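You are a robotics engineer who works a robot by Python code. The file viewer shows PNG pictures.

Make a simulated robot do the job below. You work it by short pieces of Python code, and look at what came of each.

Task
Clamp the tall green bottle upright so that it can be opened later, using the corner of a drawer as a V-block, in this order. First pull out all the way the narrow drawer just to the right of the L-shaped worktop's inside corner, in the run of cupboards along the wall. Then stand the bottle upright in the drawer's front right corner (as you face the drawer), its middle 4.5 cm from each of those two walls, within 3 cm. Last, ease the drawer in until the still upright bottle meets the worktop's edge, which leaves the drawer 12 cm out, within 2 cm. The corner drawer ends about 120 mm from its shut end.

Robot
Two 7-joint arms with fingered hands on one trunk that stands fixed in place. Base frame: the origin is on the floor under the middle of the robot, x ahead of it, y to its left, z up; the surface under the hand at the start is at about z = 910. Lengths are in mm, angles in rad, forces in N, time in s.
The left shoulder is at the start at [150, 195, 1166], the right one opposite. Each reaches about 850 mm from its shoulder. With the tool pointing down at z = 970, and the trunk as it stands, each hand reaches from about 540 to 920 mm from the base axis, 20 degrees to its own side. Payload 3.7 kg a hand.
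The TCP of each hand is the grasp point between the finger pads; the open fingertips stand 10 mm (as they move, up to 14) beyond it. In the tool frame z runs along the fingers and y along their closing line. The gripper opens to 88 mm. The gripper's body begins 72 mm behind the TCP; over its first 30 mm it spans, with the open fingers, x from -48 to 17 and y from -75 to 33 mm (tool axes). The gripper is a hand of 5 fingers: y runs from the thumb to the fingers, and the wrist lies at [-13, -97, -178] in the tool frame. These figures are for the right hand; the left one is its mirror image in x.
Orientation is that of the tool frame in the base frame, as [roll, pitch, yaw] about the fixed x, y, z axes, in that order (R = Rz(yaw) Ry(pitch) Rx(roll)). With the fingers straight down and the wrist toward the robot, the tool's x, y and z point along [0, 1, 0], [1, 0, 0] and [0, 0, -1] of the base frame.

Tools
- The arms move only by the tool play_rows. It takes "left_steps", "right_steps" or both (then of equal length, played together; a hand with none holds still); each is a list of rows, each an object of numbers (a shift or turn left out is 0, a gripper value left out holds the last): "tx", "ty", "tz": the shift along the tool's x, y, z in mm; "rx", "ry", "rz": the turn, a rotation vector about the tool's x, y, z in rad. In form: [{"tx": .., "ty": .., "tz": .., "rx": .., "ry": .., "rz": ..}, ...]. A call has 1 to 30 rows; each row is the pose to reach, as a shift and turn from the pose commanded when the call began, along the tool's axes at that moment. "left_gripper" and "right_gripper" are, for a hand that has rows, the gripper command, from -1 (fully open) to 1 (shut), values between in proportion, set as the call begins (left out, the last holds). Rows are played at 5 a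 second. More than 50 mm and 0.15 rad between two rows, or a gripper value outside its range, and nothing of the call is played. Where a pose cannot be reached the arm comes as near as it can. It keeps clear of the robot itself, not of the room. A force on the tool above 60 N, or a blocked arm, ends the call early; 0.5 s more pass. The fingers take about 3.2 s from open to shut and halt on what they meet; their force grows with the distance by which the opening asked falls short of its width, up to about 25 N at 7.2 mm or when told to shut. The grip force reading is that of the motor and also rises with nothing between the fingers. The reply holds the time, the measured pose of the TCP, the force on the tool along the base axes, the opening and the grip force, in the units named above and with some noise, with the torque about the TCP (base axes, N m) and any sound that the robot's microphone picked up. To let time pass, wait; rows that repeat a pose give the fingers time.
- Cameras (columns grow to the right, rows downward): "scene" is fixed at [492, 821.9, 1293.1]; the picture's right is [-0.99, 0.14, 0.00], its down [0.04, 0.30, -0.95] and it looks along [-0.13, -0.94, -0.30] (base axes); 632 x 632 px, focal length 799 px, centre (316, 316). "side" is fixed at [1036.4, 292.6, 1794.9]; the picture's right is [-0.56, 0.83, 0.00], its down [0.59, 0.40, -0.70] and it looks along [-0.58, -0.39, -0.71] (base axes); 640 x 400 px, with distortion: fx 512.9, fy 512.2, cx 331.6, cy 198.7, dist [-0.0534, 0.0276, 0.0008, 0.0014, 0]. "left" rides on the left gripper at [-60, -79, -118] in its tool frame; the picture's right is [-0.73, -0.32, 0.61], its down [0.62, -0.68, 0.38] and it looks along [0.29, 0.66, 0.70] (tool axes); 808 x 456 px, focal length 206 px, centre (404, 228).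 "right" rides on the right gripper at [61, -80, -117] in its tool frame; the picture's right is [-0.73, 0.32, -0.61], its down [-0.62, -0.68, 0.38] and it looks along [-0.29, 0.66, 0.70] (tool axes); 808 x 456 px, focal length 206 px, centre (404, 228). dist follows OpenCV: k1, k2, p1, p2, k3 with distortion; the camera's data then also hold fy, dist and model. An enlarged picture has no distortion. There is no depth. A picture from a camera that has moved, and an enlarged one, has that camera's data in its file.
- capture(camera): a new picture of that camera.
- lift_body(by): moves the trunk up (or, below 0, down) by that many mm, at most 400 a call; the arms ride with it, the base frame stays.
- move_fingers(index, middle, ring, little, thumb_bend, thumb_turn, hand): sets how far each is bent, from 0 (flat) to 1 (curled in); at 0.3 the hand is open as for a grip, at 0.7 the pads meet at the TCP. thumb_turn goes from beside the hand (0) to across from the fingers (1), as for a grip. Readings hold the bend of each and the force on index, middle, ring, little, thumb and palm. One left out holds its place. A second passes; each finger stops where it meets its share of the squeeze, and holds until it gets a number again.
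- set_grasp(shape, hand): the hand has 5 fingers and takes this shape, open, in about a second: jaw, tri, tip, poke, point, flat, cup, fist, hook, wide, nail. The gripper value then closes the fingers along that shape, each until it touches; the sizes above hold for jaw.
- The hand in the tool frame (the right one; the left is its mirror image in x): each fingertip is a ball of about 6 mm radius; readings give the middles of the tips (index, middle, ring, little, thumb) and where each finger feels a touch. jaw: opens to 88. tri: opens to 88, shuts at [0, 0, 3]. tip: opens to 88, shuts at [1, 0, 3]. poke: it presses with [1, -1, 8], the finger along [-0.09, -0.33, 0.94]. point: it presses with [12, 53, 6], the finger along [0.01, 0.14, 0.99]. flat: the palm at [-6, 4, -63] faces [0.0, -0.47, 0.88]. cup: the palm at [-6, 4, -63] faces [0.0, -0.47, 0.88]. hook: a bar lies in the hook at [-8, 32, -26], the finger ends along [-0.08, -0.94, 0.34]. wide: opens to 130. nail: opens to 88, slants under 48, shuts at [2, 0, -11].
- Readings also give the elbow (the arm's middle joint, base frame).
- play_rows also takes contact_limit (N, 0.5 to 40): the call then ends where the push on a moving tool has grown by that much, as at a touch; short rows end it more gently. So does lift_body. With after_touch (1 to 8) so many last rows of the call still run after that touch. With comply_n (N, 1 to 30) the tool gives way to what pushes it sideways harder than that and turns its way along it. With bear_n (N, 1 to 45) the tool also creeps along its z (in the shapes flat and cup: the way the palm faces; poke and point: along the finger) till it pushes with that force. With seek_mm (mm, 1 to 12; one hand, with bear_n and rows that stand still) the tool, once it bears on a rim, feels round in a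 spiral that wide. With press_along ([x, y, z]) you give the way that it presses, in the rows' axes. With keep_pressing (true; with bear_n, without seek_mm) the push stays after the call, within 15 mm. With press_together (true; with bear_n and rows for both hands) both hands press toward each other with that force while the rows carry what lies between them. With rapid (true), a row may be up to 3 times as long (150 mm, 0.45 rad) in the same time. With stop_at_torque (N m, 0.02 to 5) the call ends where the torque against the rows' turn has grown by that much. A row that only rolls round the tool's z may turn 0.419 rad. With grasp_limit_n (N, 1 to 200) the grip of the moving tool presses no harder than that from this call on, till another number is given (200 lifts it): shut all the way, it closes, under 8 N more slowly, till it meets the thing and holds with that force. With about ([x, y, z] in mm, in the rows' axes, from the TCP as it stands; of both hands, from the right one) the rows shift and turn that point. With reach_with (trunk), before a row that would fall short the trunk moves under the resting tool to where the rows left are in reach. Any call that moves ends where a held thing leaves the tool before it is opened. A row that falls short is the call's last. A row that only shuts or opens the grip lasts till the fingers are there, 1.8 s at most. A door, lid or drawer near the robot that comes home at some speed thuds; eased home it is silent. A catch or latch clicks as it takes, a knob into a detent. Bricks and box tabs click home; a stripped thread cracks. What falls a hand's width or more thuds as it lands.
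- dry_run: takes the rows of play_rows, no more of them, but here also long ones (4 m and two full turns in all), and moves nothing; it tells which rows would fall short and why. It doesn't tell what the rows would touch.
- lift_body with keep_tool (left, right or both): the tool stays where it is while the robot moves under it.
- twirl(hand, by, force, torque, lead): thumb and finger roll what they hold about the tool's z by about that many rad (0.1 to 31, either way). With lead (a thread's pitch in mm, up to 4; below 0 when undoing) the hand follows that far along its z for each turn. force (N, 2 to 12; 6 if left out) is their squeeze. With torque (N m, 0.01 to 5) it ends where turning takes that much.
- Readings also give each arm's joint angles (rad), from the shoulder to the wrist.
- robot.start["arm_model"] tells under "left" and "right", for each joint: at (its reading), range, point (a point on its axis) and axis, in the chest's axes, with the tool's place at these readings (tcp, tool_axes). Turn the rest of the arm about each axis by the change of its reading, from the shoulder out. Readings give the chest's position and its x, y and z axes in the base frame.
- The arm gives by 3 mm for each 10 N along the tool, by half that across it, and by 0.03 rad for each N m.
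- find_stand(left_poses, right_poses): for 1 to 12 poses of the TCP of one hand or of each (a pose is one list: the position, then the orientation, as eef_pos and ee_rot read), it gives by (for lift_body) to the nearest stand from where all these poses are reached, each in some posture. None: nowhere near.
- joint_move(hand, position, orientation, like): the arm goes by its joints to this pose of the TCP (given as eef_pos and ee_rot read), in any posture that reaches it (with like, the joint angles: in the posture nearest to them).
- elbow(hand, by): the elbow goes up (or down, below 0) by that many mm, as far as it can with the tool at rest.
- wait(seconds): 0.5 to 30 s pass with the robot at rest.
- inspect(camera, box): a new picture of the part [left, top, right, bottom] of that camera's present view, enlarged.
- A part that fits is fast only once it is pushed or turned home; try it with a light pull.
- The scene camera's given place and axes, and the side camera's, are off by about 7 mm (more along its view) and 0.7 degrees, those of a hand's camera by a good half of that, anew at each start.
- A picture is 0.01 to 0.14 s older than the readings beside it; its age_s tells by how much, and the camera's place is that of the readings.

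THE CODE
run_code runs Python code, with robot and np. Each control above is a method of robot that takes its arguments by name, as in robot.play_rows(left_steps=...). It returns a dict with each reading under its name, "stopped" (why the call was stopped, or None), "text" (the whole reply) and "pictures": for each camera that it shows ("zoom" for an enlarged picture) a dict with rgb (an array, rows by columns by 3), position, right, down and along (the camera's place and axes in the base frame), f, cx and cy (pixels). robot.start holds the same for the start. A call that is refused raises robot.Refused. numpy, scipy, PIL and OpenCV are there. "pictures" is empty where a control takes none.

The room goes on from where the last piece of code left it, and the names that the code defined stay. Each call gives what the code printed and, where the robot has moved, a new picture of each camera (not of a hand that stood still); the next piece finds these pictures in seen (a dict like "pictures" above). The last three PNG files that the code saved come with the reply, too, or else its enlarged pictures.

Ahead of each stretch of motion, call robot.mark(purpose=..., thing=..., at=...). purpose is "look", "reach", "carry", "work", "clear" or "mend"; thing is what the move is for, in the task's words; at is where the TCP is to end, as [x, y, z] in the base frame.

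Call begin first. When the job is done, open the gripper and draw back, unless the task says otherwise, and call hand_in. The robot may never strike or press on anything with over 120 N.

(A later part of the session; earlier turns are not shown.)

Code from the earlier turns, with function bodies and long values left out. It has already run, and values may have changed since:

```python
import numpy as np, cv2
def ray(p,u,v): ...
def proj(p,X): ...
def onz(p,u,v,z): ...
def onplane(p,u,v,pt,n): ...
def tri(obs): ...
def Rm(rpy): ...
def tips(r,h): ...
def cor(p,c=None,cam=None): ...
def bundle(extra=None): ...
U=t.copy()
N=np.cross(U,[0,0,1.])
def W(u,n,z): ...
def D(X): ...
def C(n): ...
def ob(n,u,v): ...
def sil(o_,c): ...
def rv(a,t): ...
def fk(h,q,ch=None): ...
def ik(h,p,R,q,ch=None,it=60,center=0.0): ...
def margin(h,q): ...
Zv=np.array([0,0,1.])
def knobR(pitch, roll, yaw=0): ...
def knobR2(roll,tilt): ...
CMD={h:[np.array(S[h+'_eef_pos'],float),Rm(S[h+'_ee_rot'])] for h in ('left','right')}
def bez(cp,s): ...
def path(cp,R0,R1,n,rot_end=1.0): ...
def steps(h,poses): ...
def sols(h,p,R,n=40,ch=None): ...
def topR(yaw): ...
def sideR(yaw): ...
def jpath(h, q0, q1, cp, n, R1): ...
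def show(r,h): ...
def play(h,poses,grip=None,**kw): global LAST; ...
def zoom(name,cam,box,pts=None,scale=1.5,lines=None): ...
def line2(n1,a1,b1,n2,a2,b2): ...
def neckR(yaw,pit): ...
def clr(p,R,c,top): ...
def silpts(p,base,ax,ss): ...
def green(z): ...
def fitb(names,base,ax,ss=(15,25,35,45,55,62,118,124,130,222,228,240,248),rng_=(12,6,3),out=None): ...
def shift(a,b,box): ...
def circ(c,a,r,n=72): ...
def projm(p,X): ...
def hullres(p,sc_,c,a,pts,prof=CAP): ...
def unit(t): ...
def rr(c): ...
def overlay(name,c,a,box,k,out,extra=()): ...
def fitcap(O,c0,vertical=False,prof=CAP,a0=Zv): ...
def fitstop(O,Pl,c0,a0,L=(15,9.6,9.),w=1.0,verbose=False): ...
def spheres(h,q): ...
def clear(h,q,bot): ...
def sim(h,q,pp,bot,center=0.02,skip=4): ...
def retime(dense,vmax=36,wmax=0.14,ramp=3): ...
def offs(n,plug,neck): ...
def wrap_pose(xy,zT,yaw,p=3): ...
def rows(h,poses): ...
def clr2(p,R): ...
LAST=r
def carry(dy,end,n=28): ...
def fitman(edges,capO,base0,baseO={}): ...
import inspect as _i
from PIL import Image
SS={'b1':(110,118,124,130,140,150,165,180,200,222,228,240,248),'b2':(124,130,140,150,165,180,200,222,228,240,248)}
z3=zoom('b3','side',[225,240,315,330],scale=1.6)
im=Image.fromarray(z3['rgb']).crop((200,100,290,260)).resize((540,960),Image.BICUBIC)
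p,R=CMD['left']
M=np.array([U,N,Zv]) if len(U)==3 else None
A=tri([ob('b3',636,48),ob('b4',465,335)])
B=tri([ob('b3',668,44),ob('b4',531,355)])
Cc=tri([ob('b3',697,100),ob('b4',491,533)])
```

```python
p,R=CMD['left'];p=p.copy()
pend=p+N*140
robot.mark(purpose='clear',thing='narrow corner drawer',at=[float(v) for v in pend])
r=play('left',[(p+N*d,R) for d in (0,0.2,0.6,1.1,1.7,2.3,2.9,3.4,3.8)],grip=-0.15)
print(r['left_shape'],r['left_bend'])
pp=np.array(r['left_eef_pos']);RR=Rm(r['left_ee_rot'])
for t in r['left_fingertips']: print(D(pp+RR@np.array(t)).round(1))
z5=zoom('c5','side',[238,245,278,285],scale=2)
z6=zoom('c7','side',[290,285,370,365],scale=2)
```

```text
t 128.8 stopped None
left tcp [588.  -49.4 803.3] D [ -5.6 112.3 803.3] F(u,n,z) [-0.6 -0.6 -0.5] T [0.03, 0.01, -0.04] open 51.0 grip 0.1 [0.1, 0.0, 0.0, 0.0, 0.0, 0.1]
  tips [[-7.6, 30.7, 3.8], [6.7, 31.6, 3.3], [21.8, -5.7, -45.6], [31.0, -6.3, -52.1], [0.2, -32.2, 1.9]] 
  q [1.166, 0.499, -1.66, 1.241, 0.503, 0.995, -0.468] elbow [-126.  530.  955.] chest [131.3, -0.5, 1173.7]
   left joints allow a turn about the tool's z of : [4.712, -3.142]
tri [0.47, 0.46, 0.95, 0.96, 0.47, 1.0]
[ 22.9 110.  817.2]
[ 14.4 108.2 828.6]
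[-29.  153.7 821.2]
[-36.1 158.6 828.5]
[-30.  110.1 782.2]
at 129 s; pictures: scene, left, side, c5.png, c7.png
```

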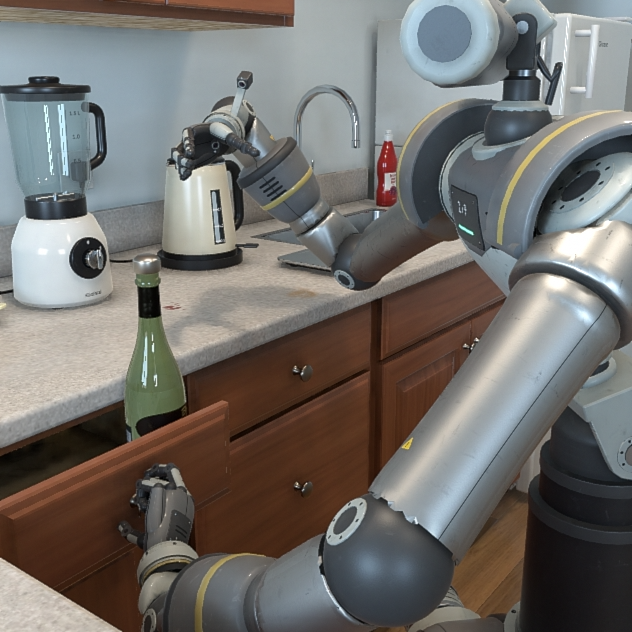

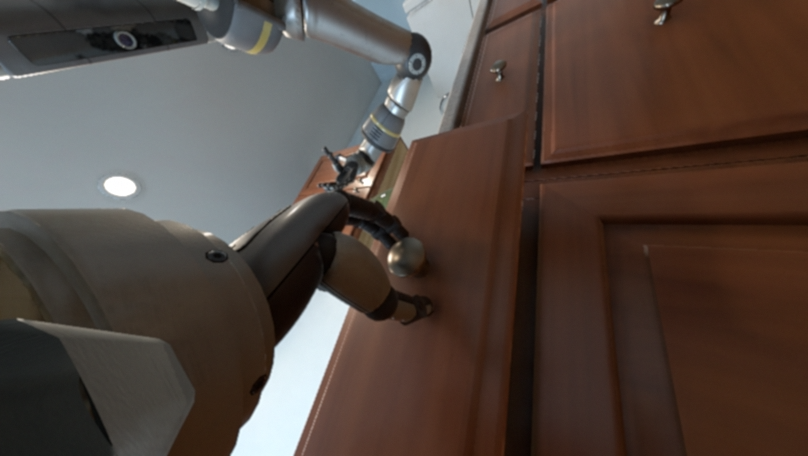

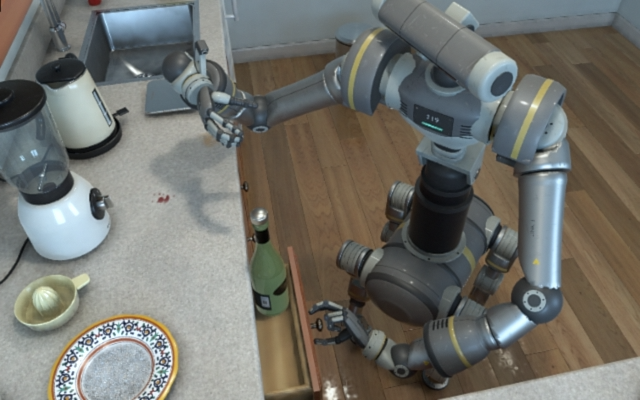

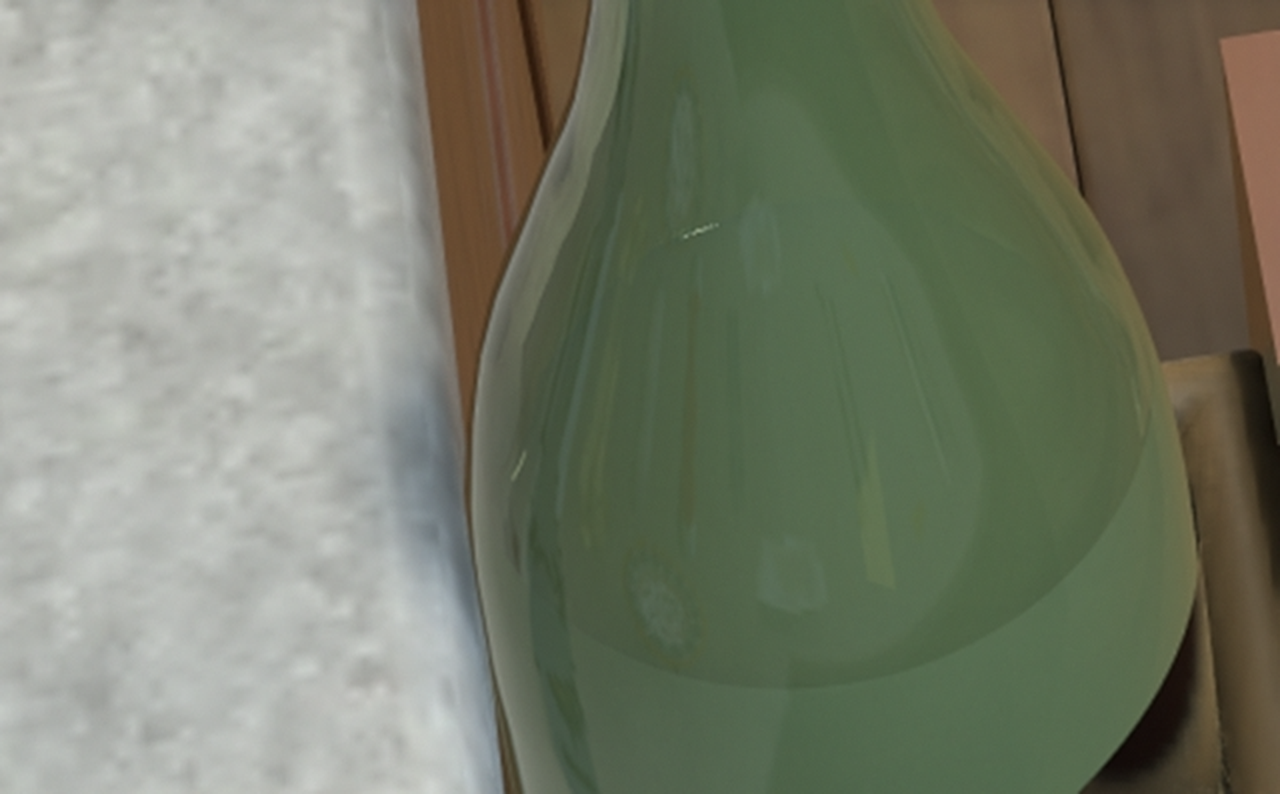

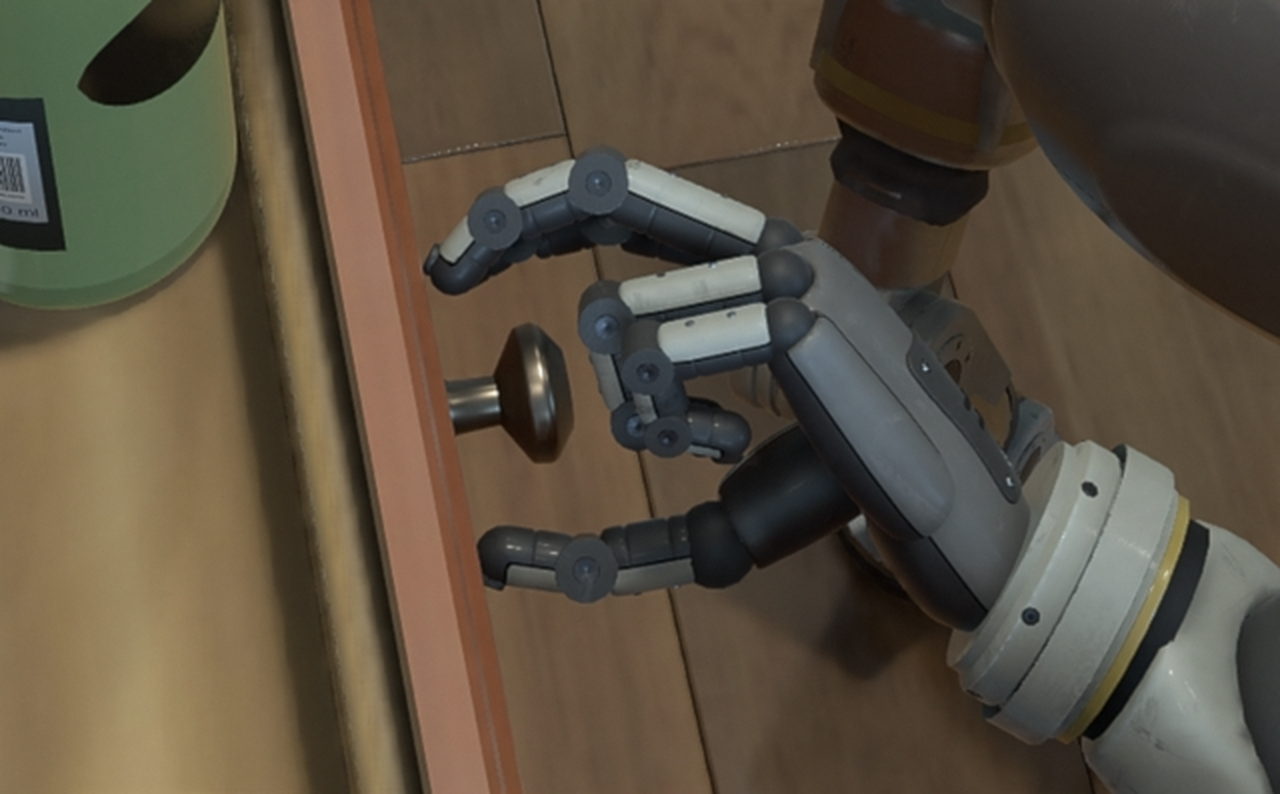

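```python
p1,R=CMD['left']
r=play('left',path([p1,pend],R,R,9),grip=-0.6)
z1=zoom('d1','side',[190,150,400,360],scale=1.2)
z2=zoom('d2','scene',[20,220,320,560],scale=1.2)
SS={'d1':(15,25,110,118,124,130,140,150,165,180,200,222,228,240,248),'d2':(124,130,140,150,165,180,200,222,228,240,248)}
res=fitb(['d1','d2'],W(102,29,759),np.array([0,0,1.]),ss=SS,out='fit.png')
z3=zoom('d3','side',[225,240,315,330],scale=1.6)
z4=zoom('d4','scene',[180,370,260,450],scale=1.4,pts=[W(175,-43.5+t,868.4) for t in (100,120,140)])
```

```text
t 131.0 stopped None
left tcp [491.5  45.  804.4] D [ -4.6 247.3 804.4] F(u,n,z) [ 0.2 -0.8  0. ] T [-0.03, 0.0, 0.0] open 70.8 grip 0.0 [0.1, 0.0, 0.0, 0.0, 0.0, 0.0]
  tips [[-8.1, 40.9, 3.9], [7.8, 41.0, 3.8], [21.8, -5.7, -45.6], [31.0, -6.3, -52.1], [-0.1, -42.4, 2.6]] 
  q [1.054, 0.841, -1.688, 1.585, 0.464, 1.037, -0.593] elbow [-140.  644.  980.] chest [131.4, -0.4, 1173.6]
   left joints allow a turn about the tool's z of : [4.538, -3.316]
fit base [ 570.248 -184.233  759.   ] D [102.5  29.8 759. ] tilt u,n deg [-0.12 -0.57] med res 0.74 52
at 131 s; pictures: scene, left, side, fit.png, d3.png, d4.png
```

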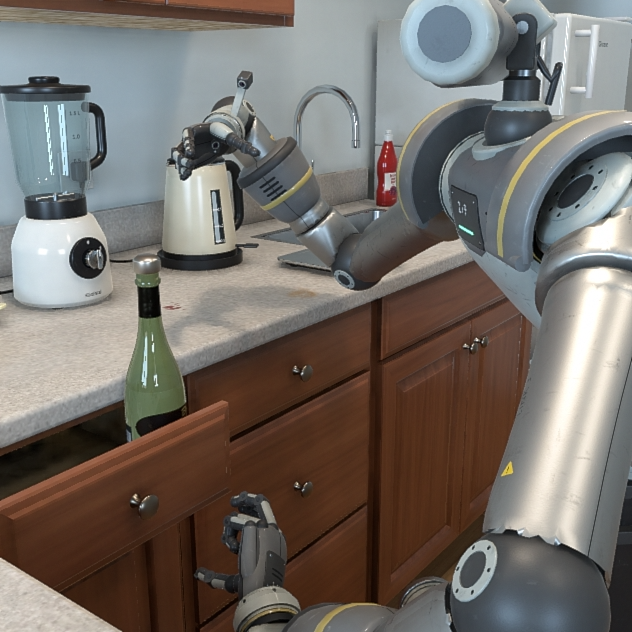

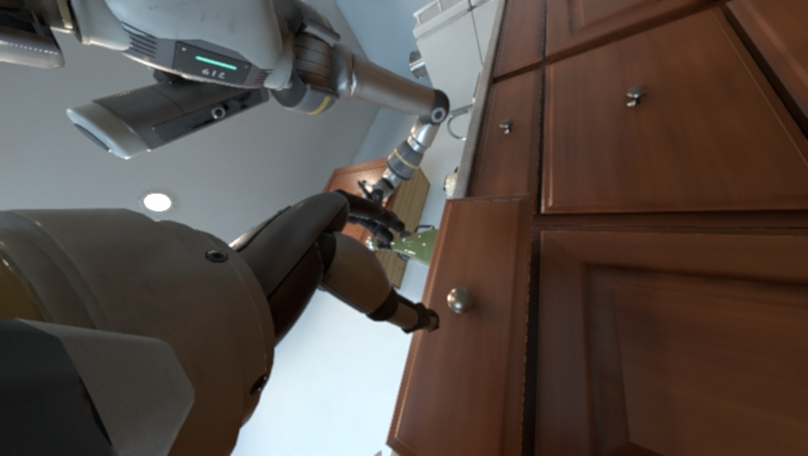

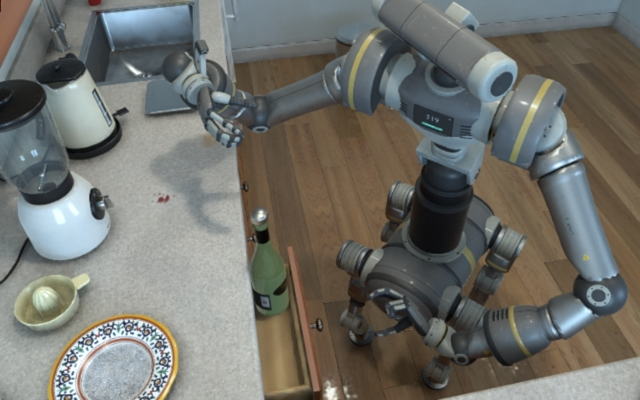

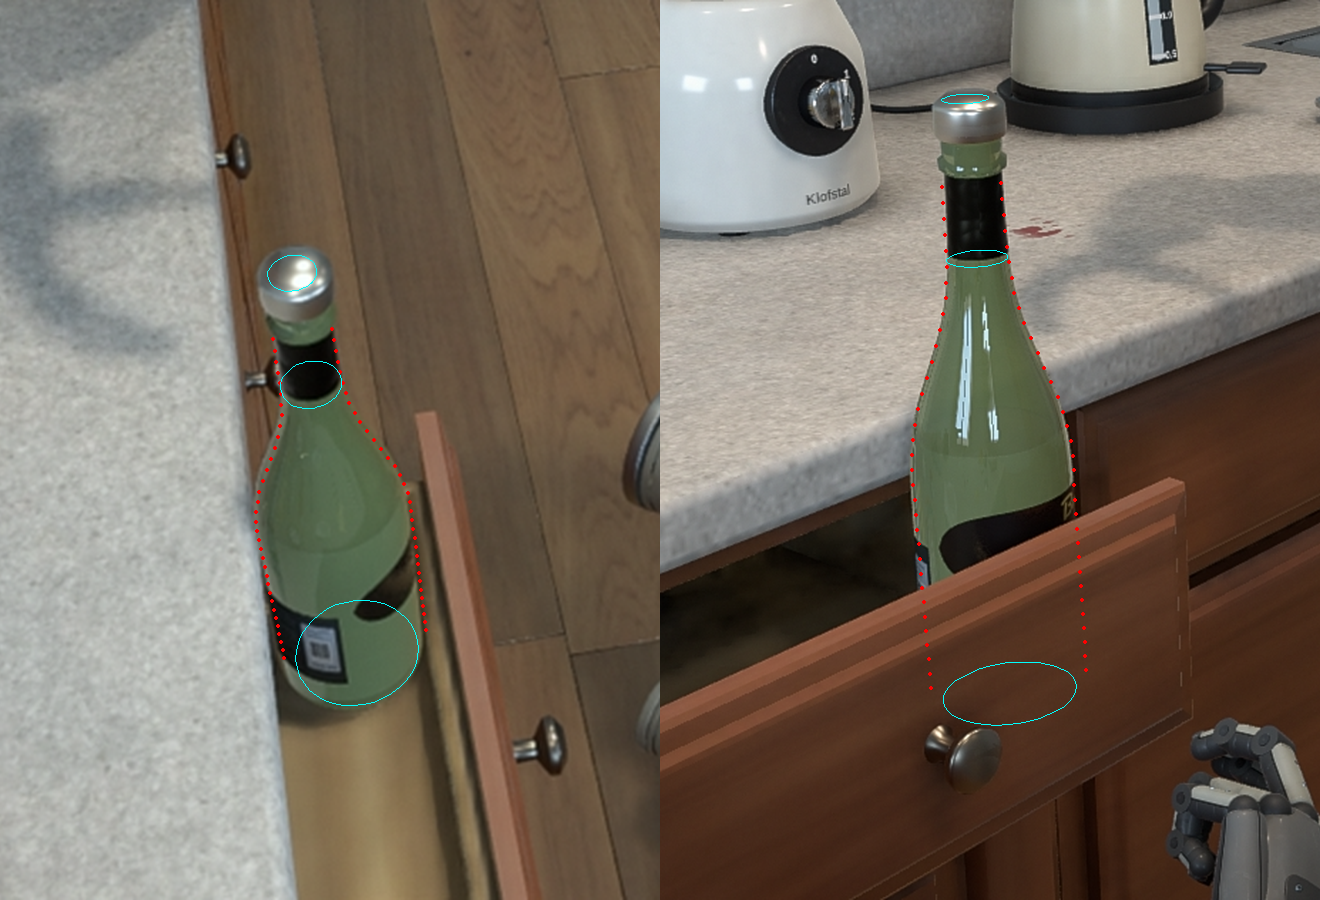

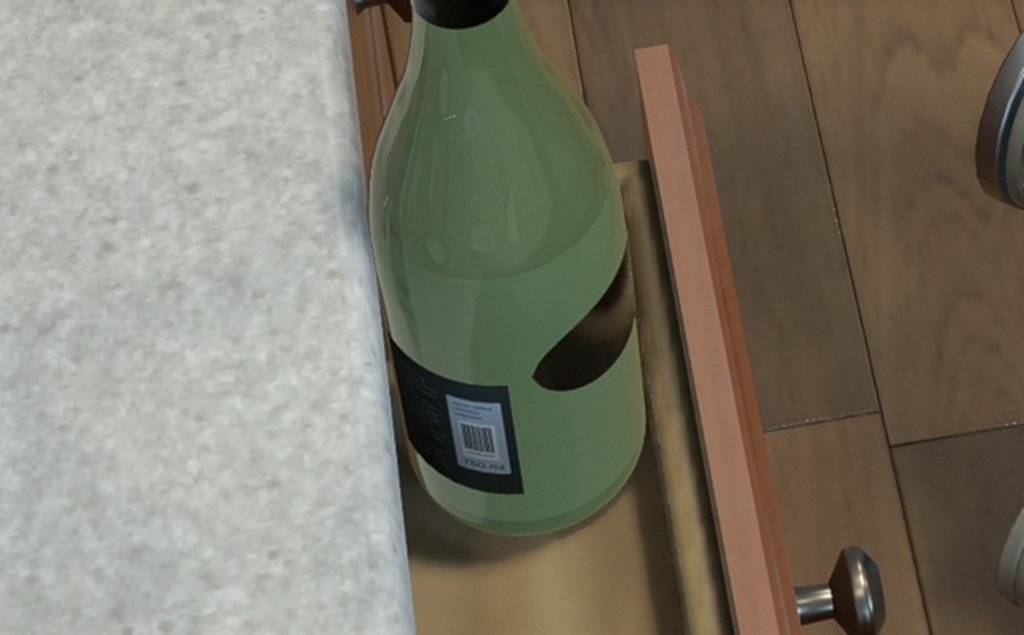

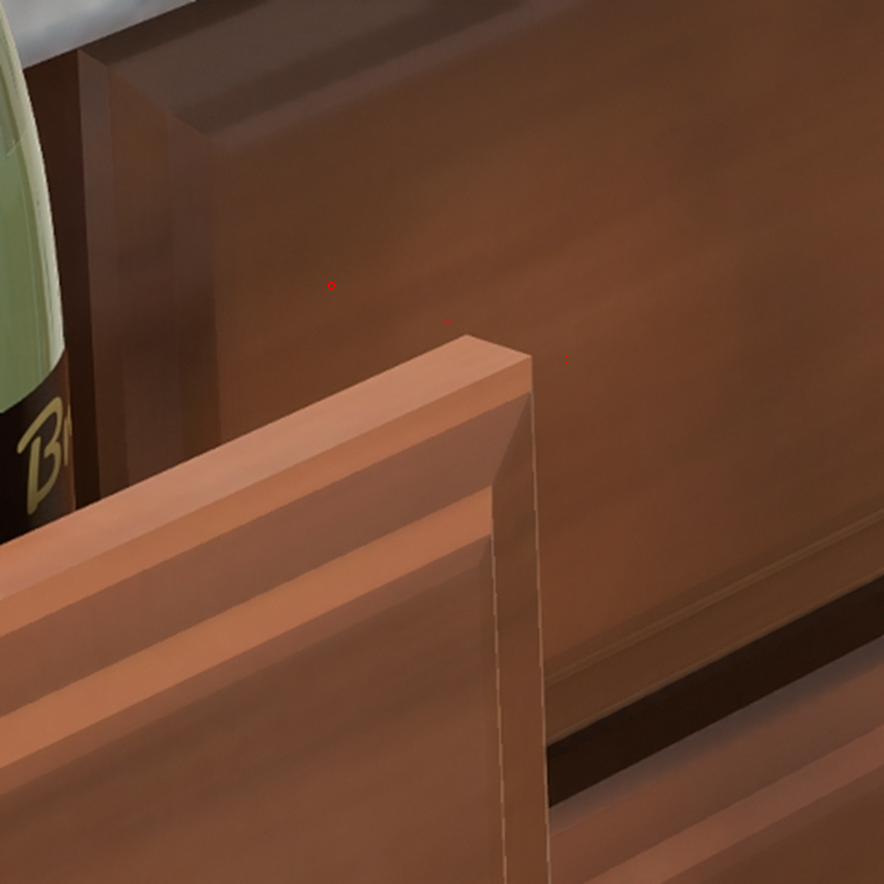

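```python
for c in ('side','scene'):
    a=robot.start['pictures'][c]['rgb'];b=robot.capture(camera=c)['pictures'][c]['rgb']
    Image.fromarray(np.hstack([a,b])).save(f'cmp_{c}.png')
z=zoom('fl','side',[300,320,540,400],scale=2)
```

```text
at 131 s; pictures: cmp_side.png, cmp_scene.png, fl.png
```

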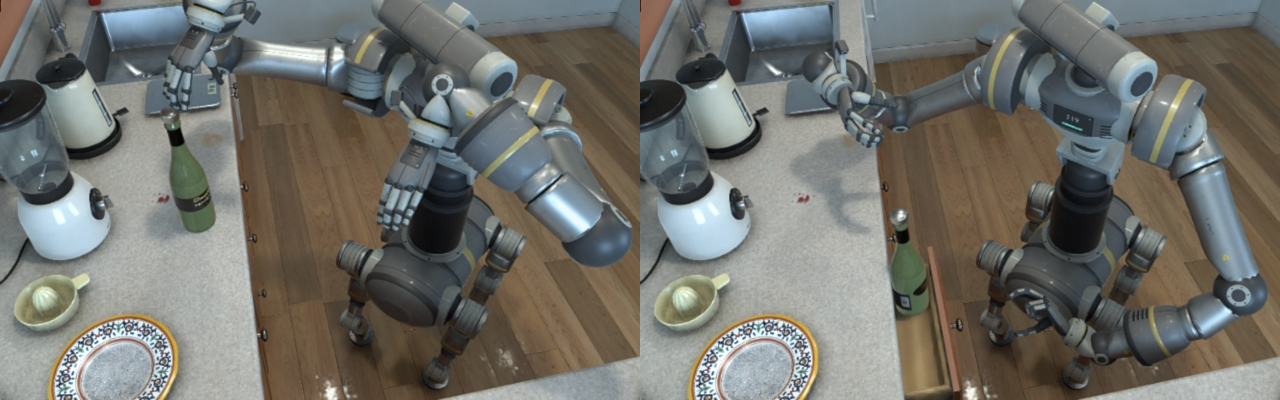

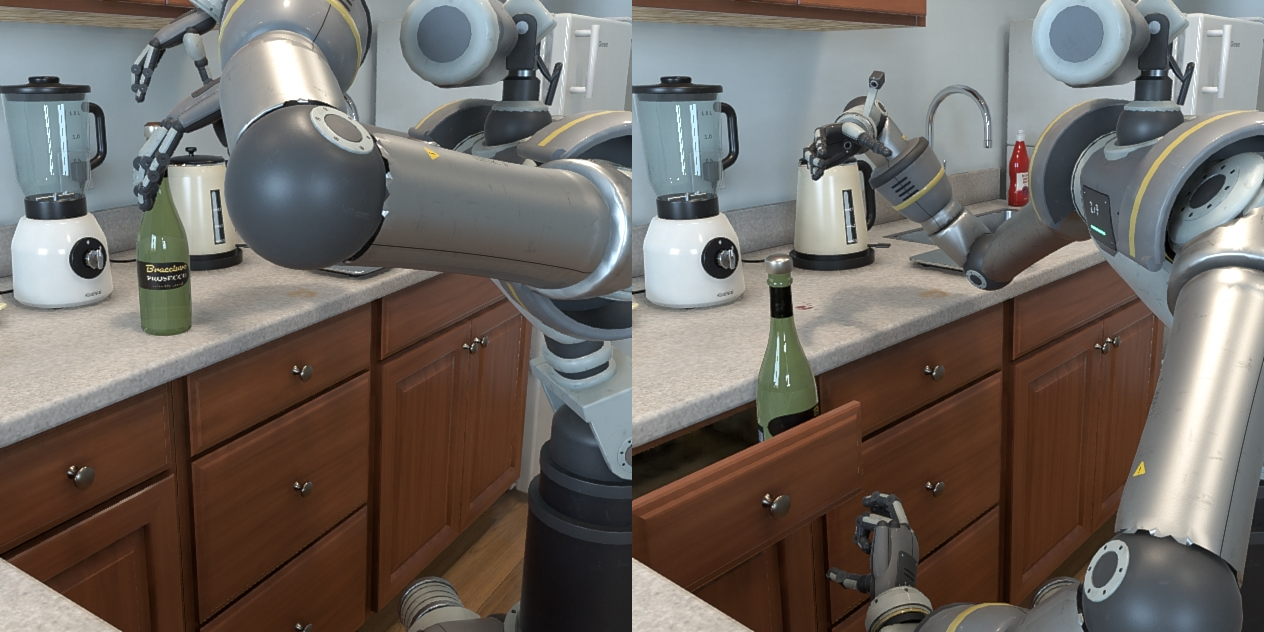

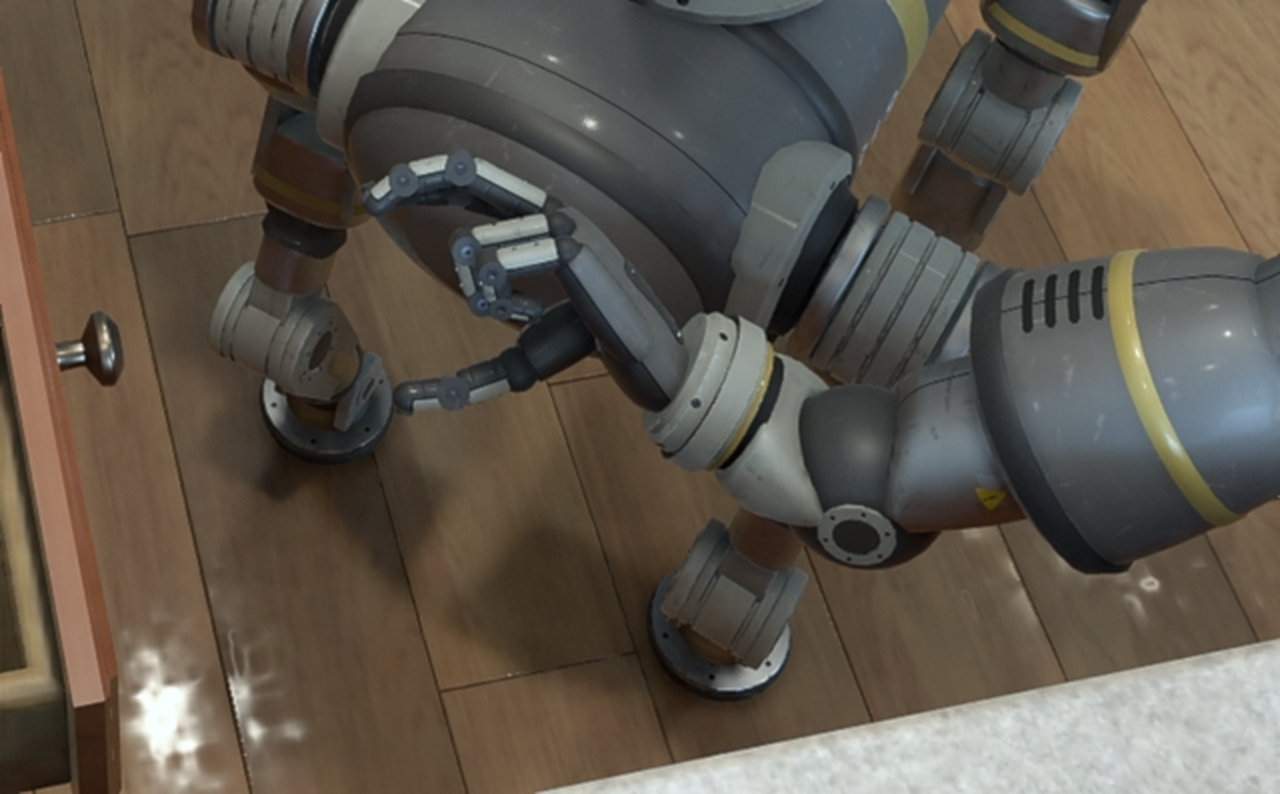

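Request:
hand_in()

```text
Handed in.
```

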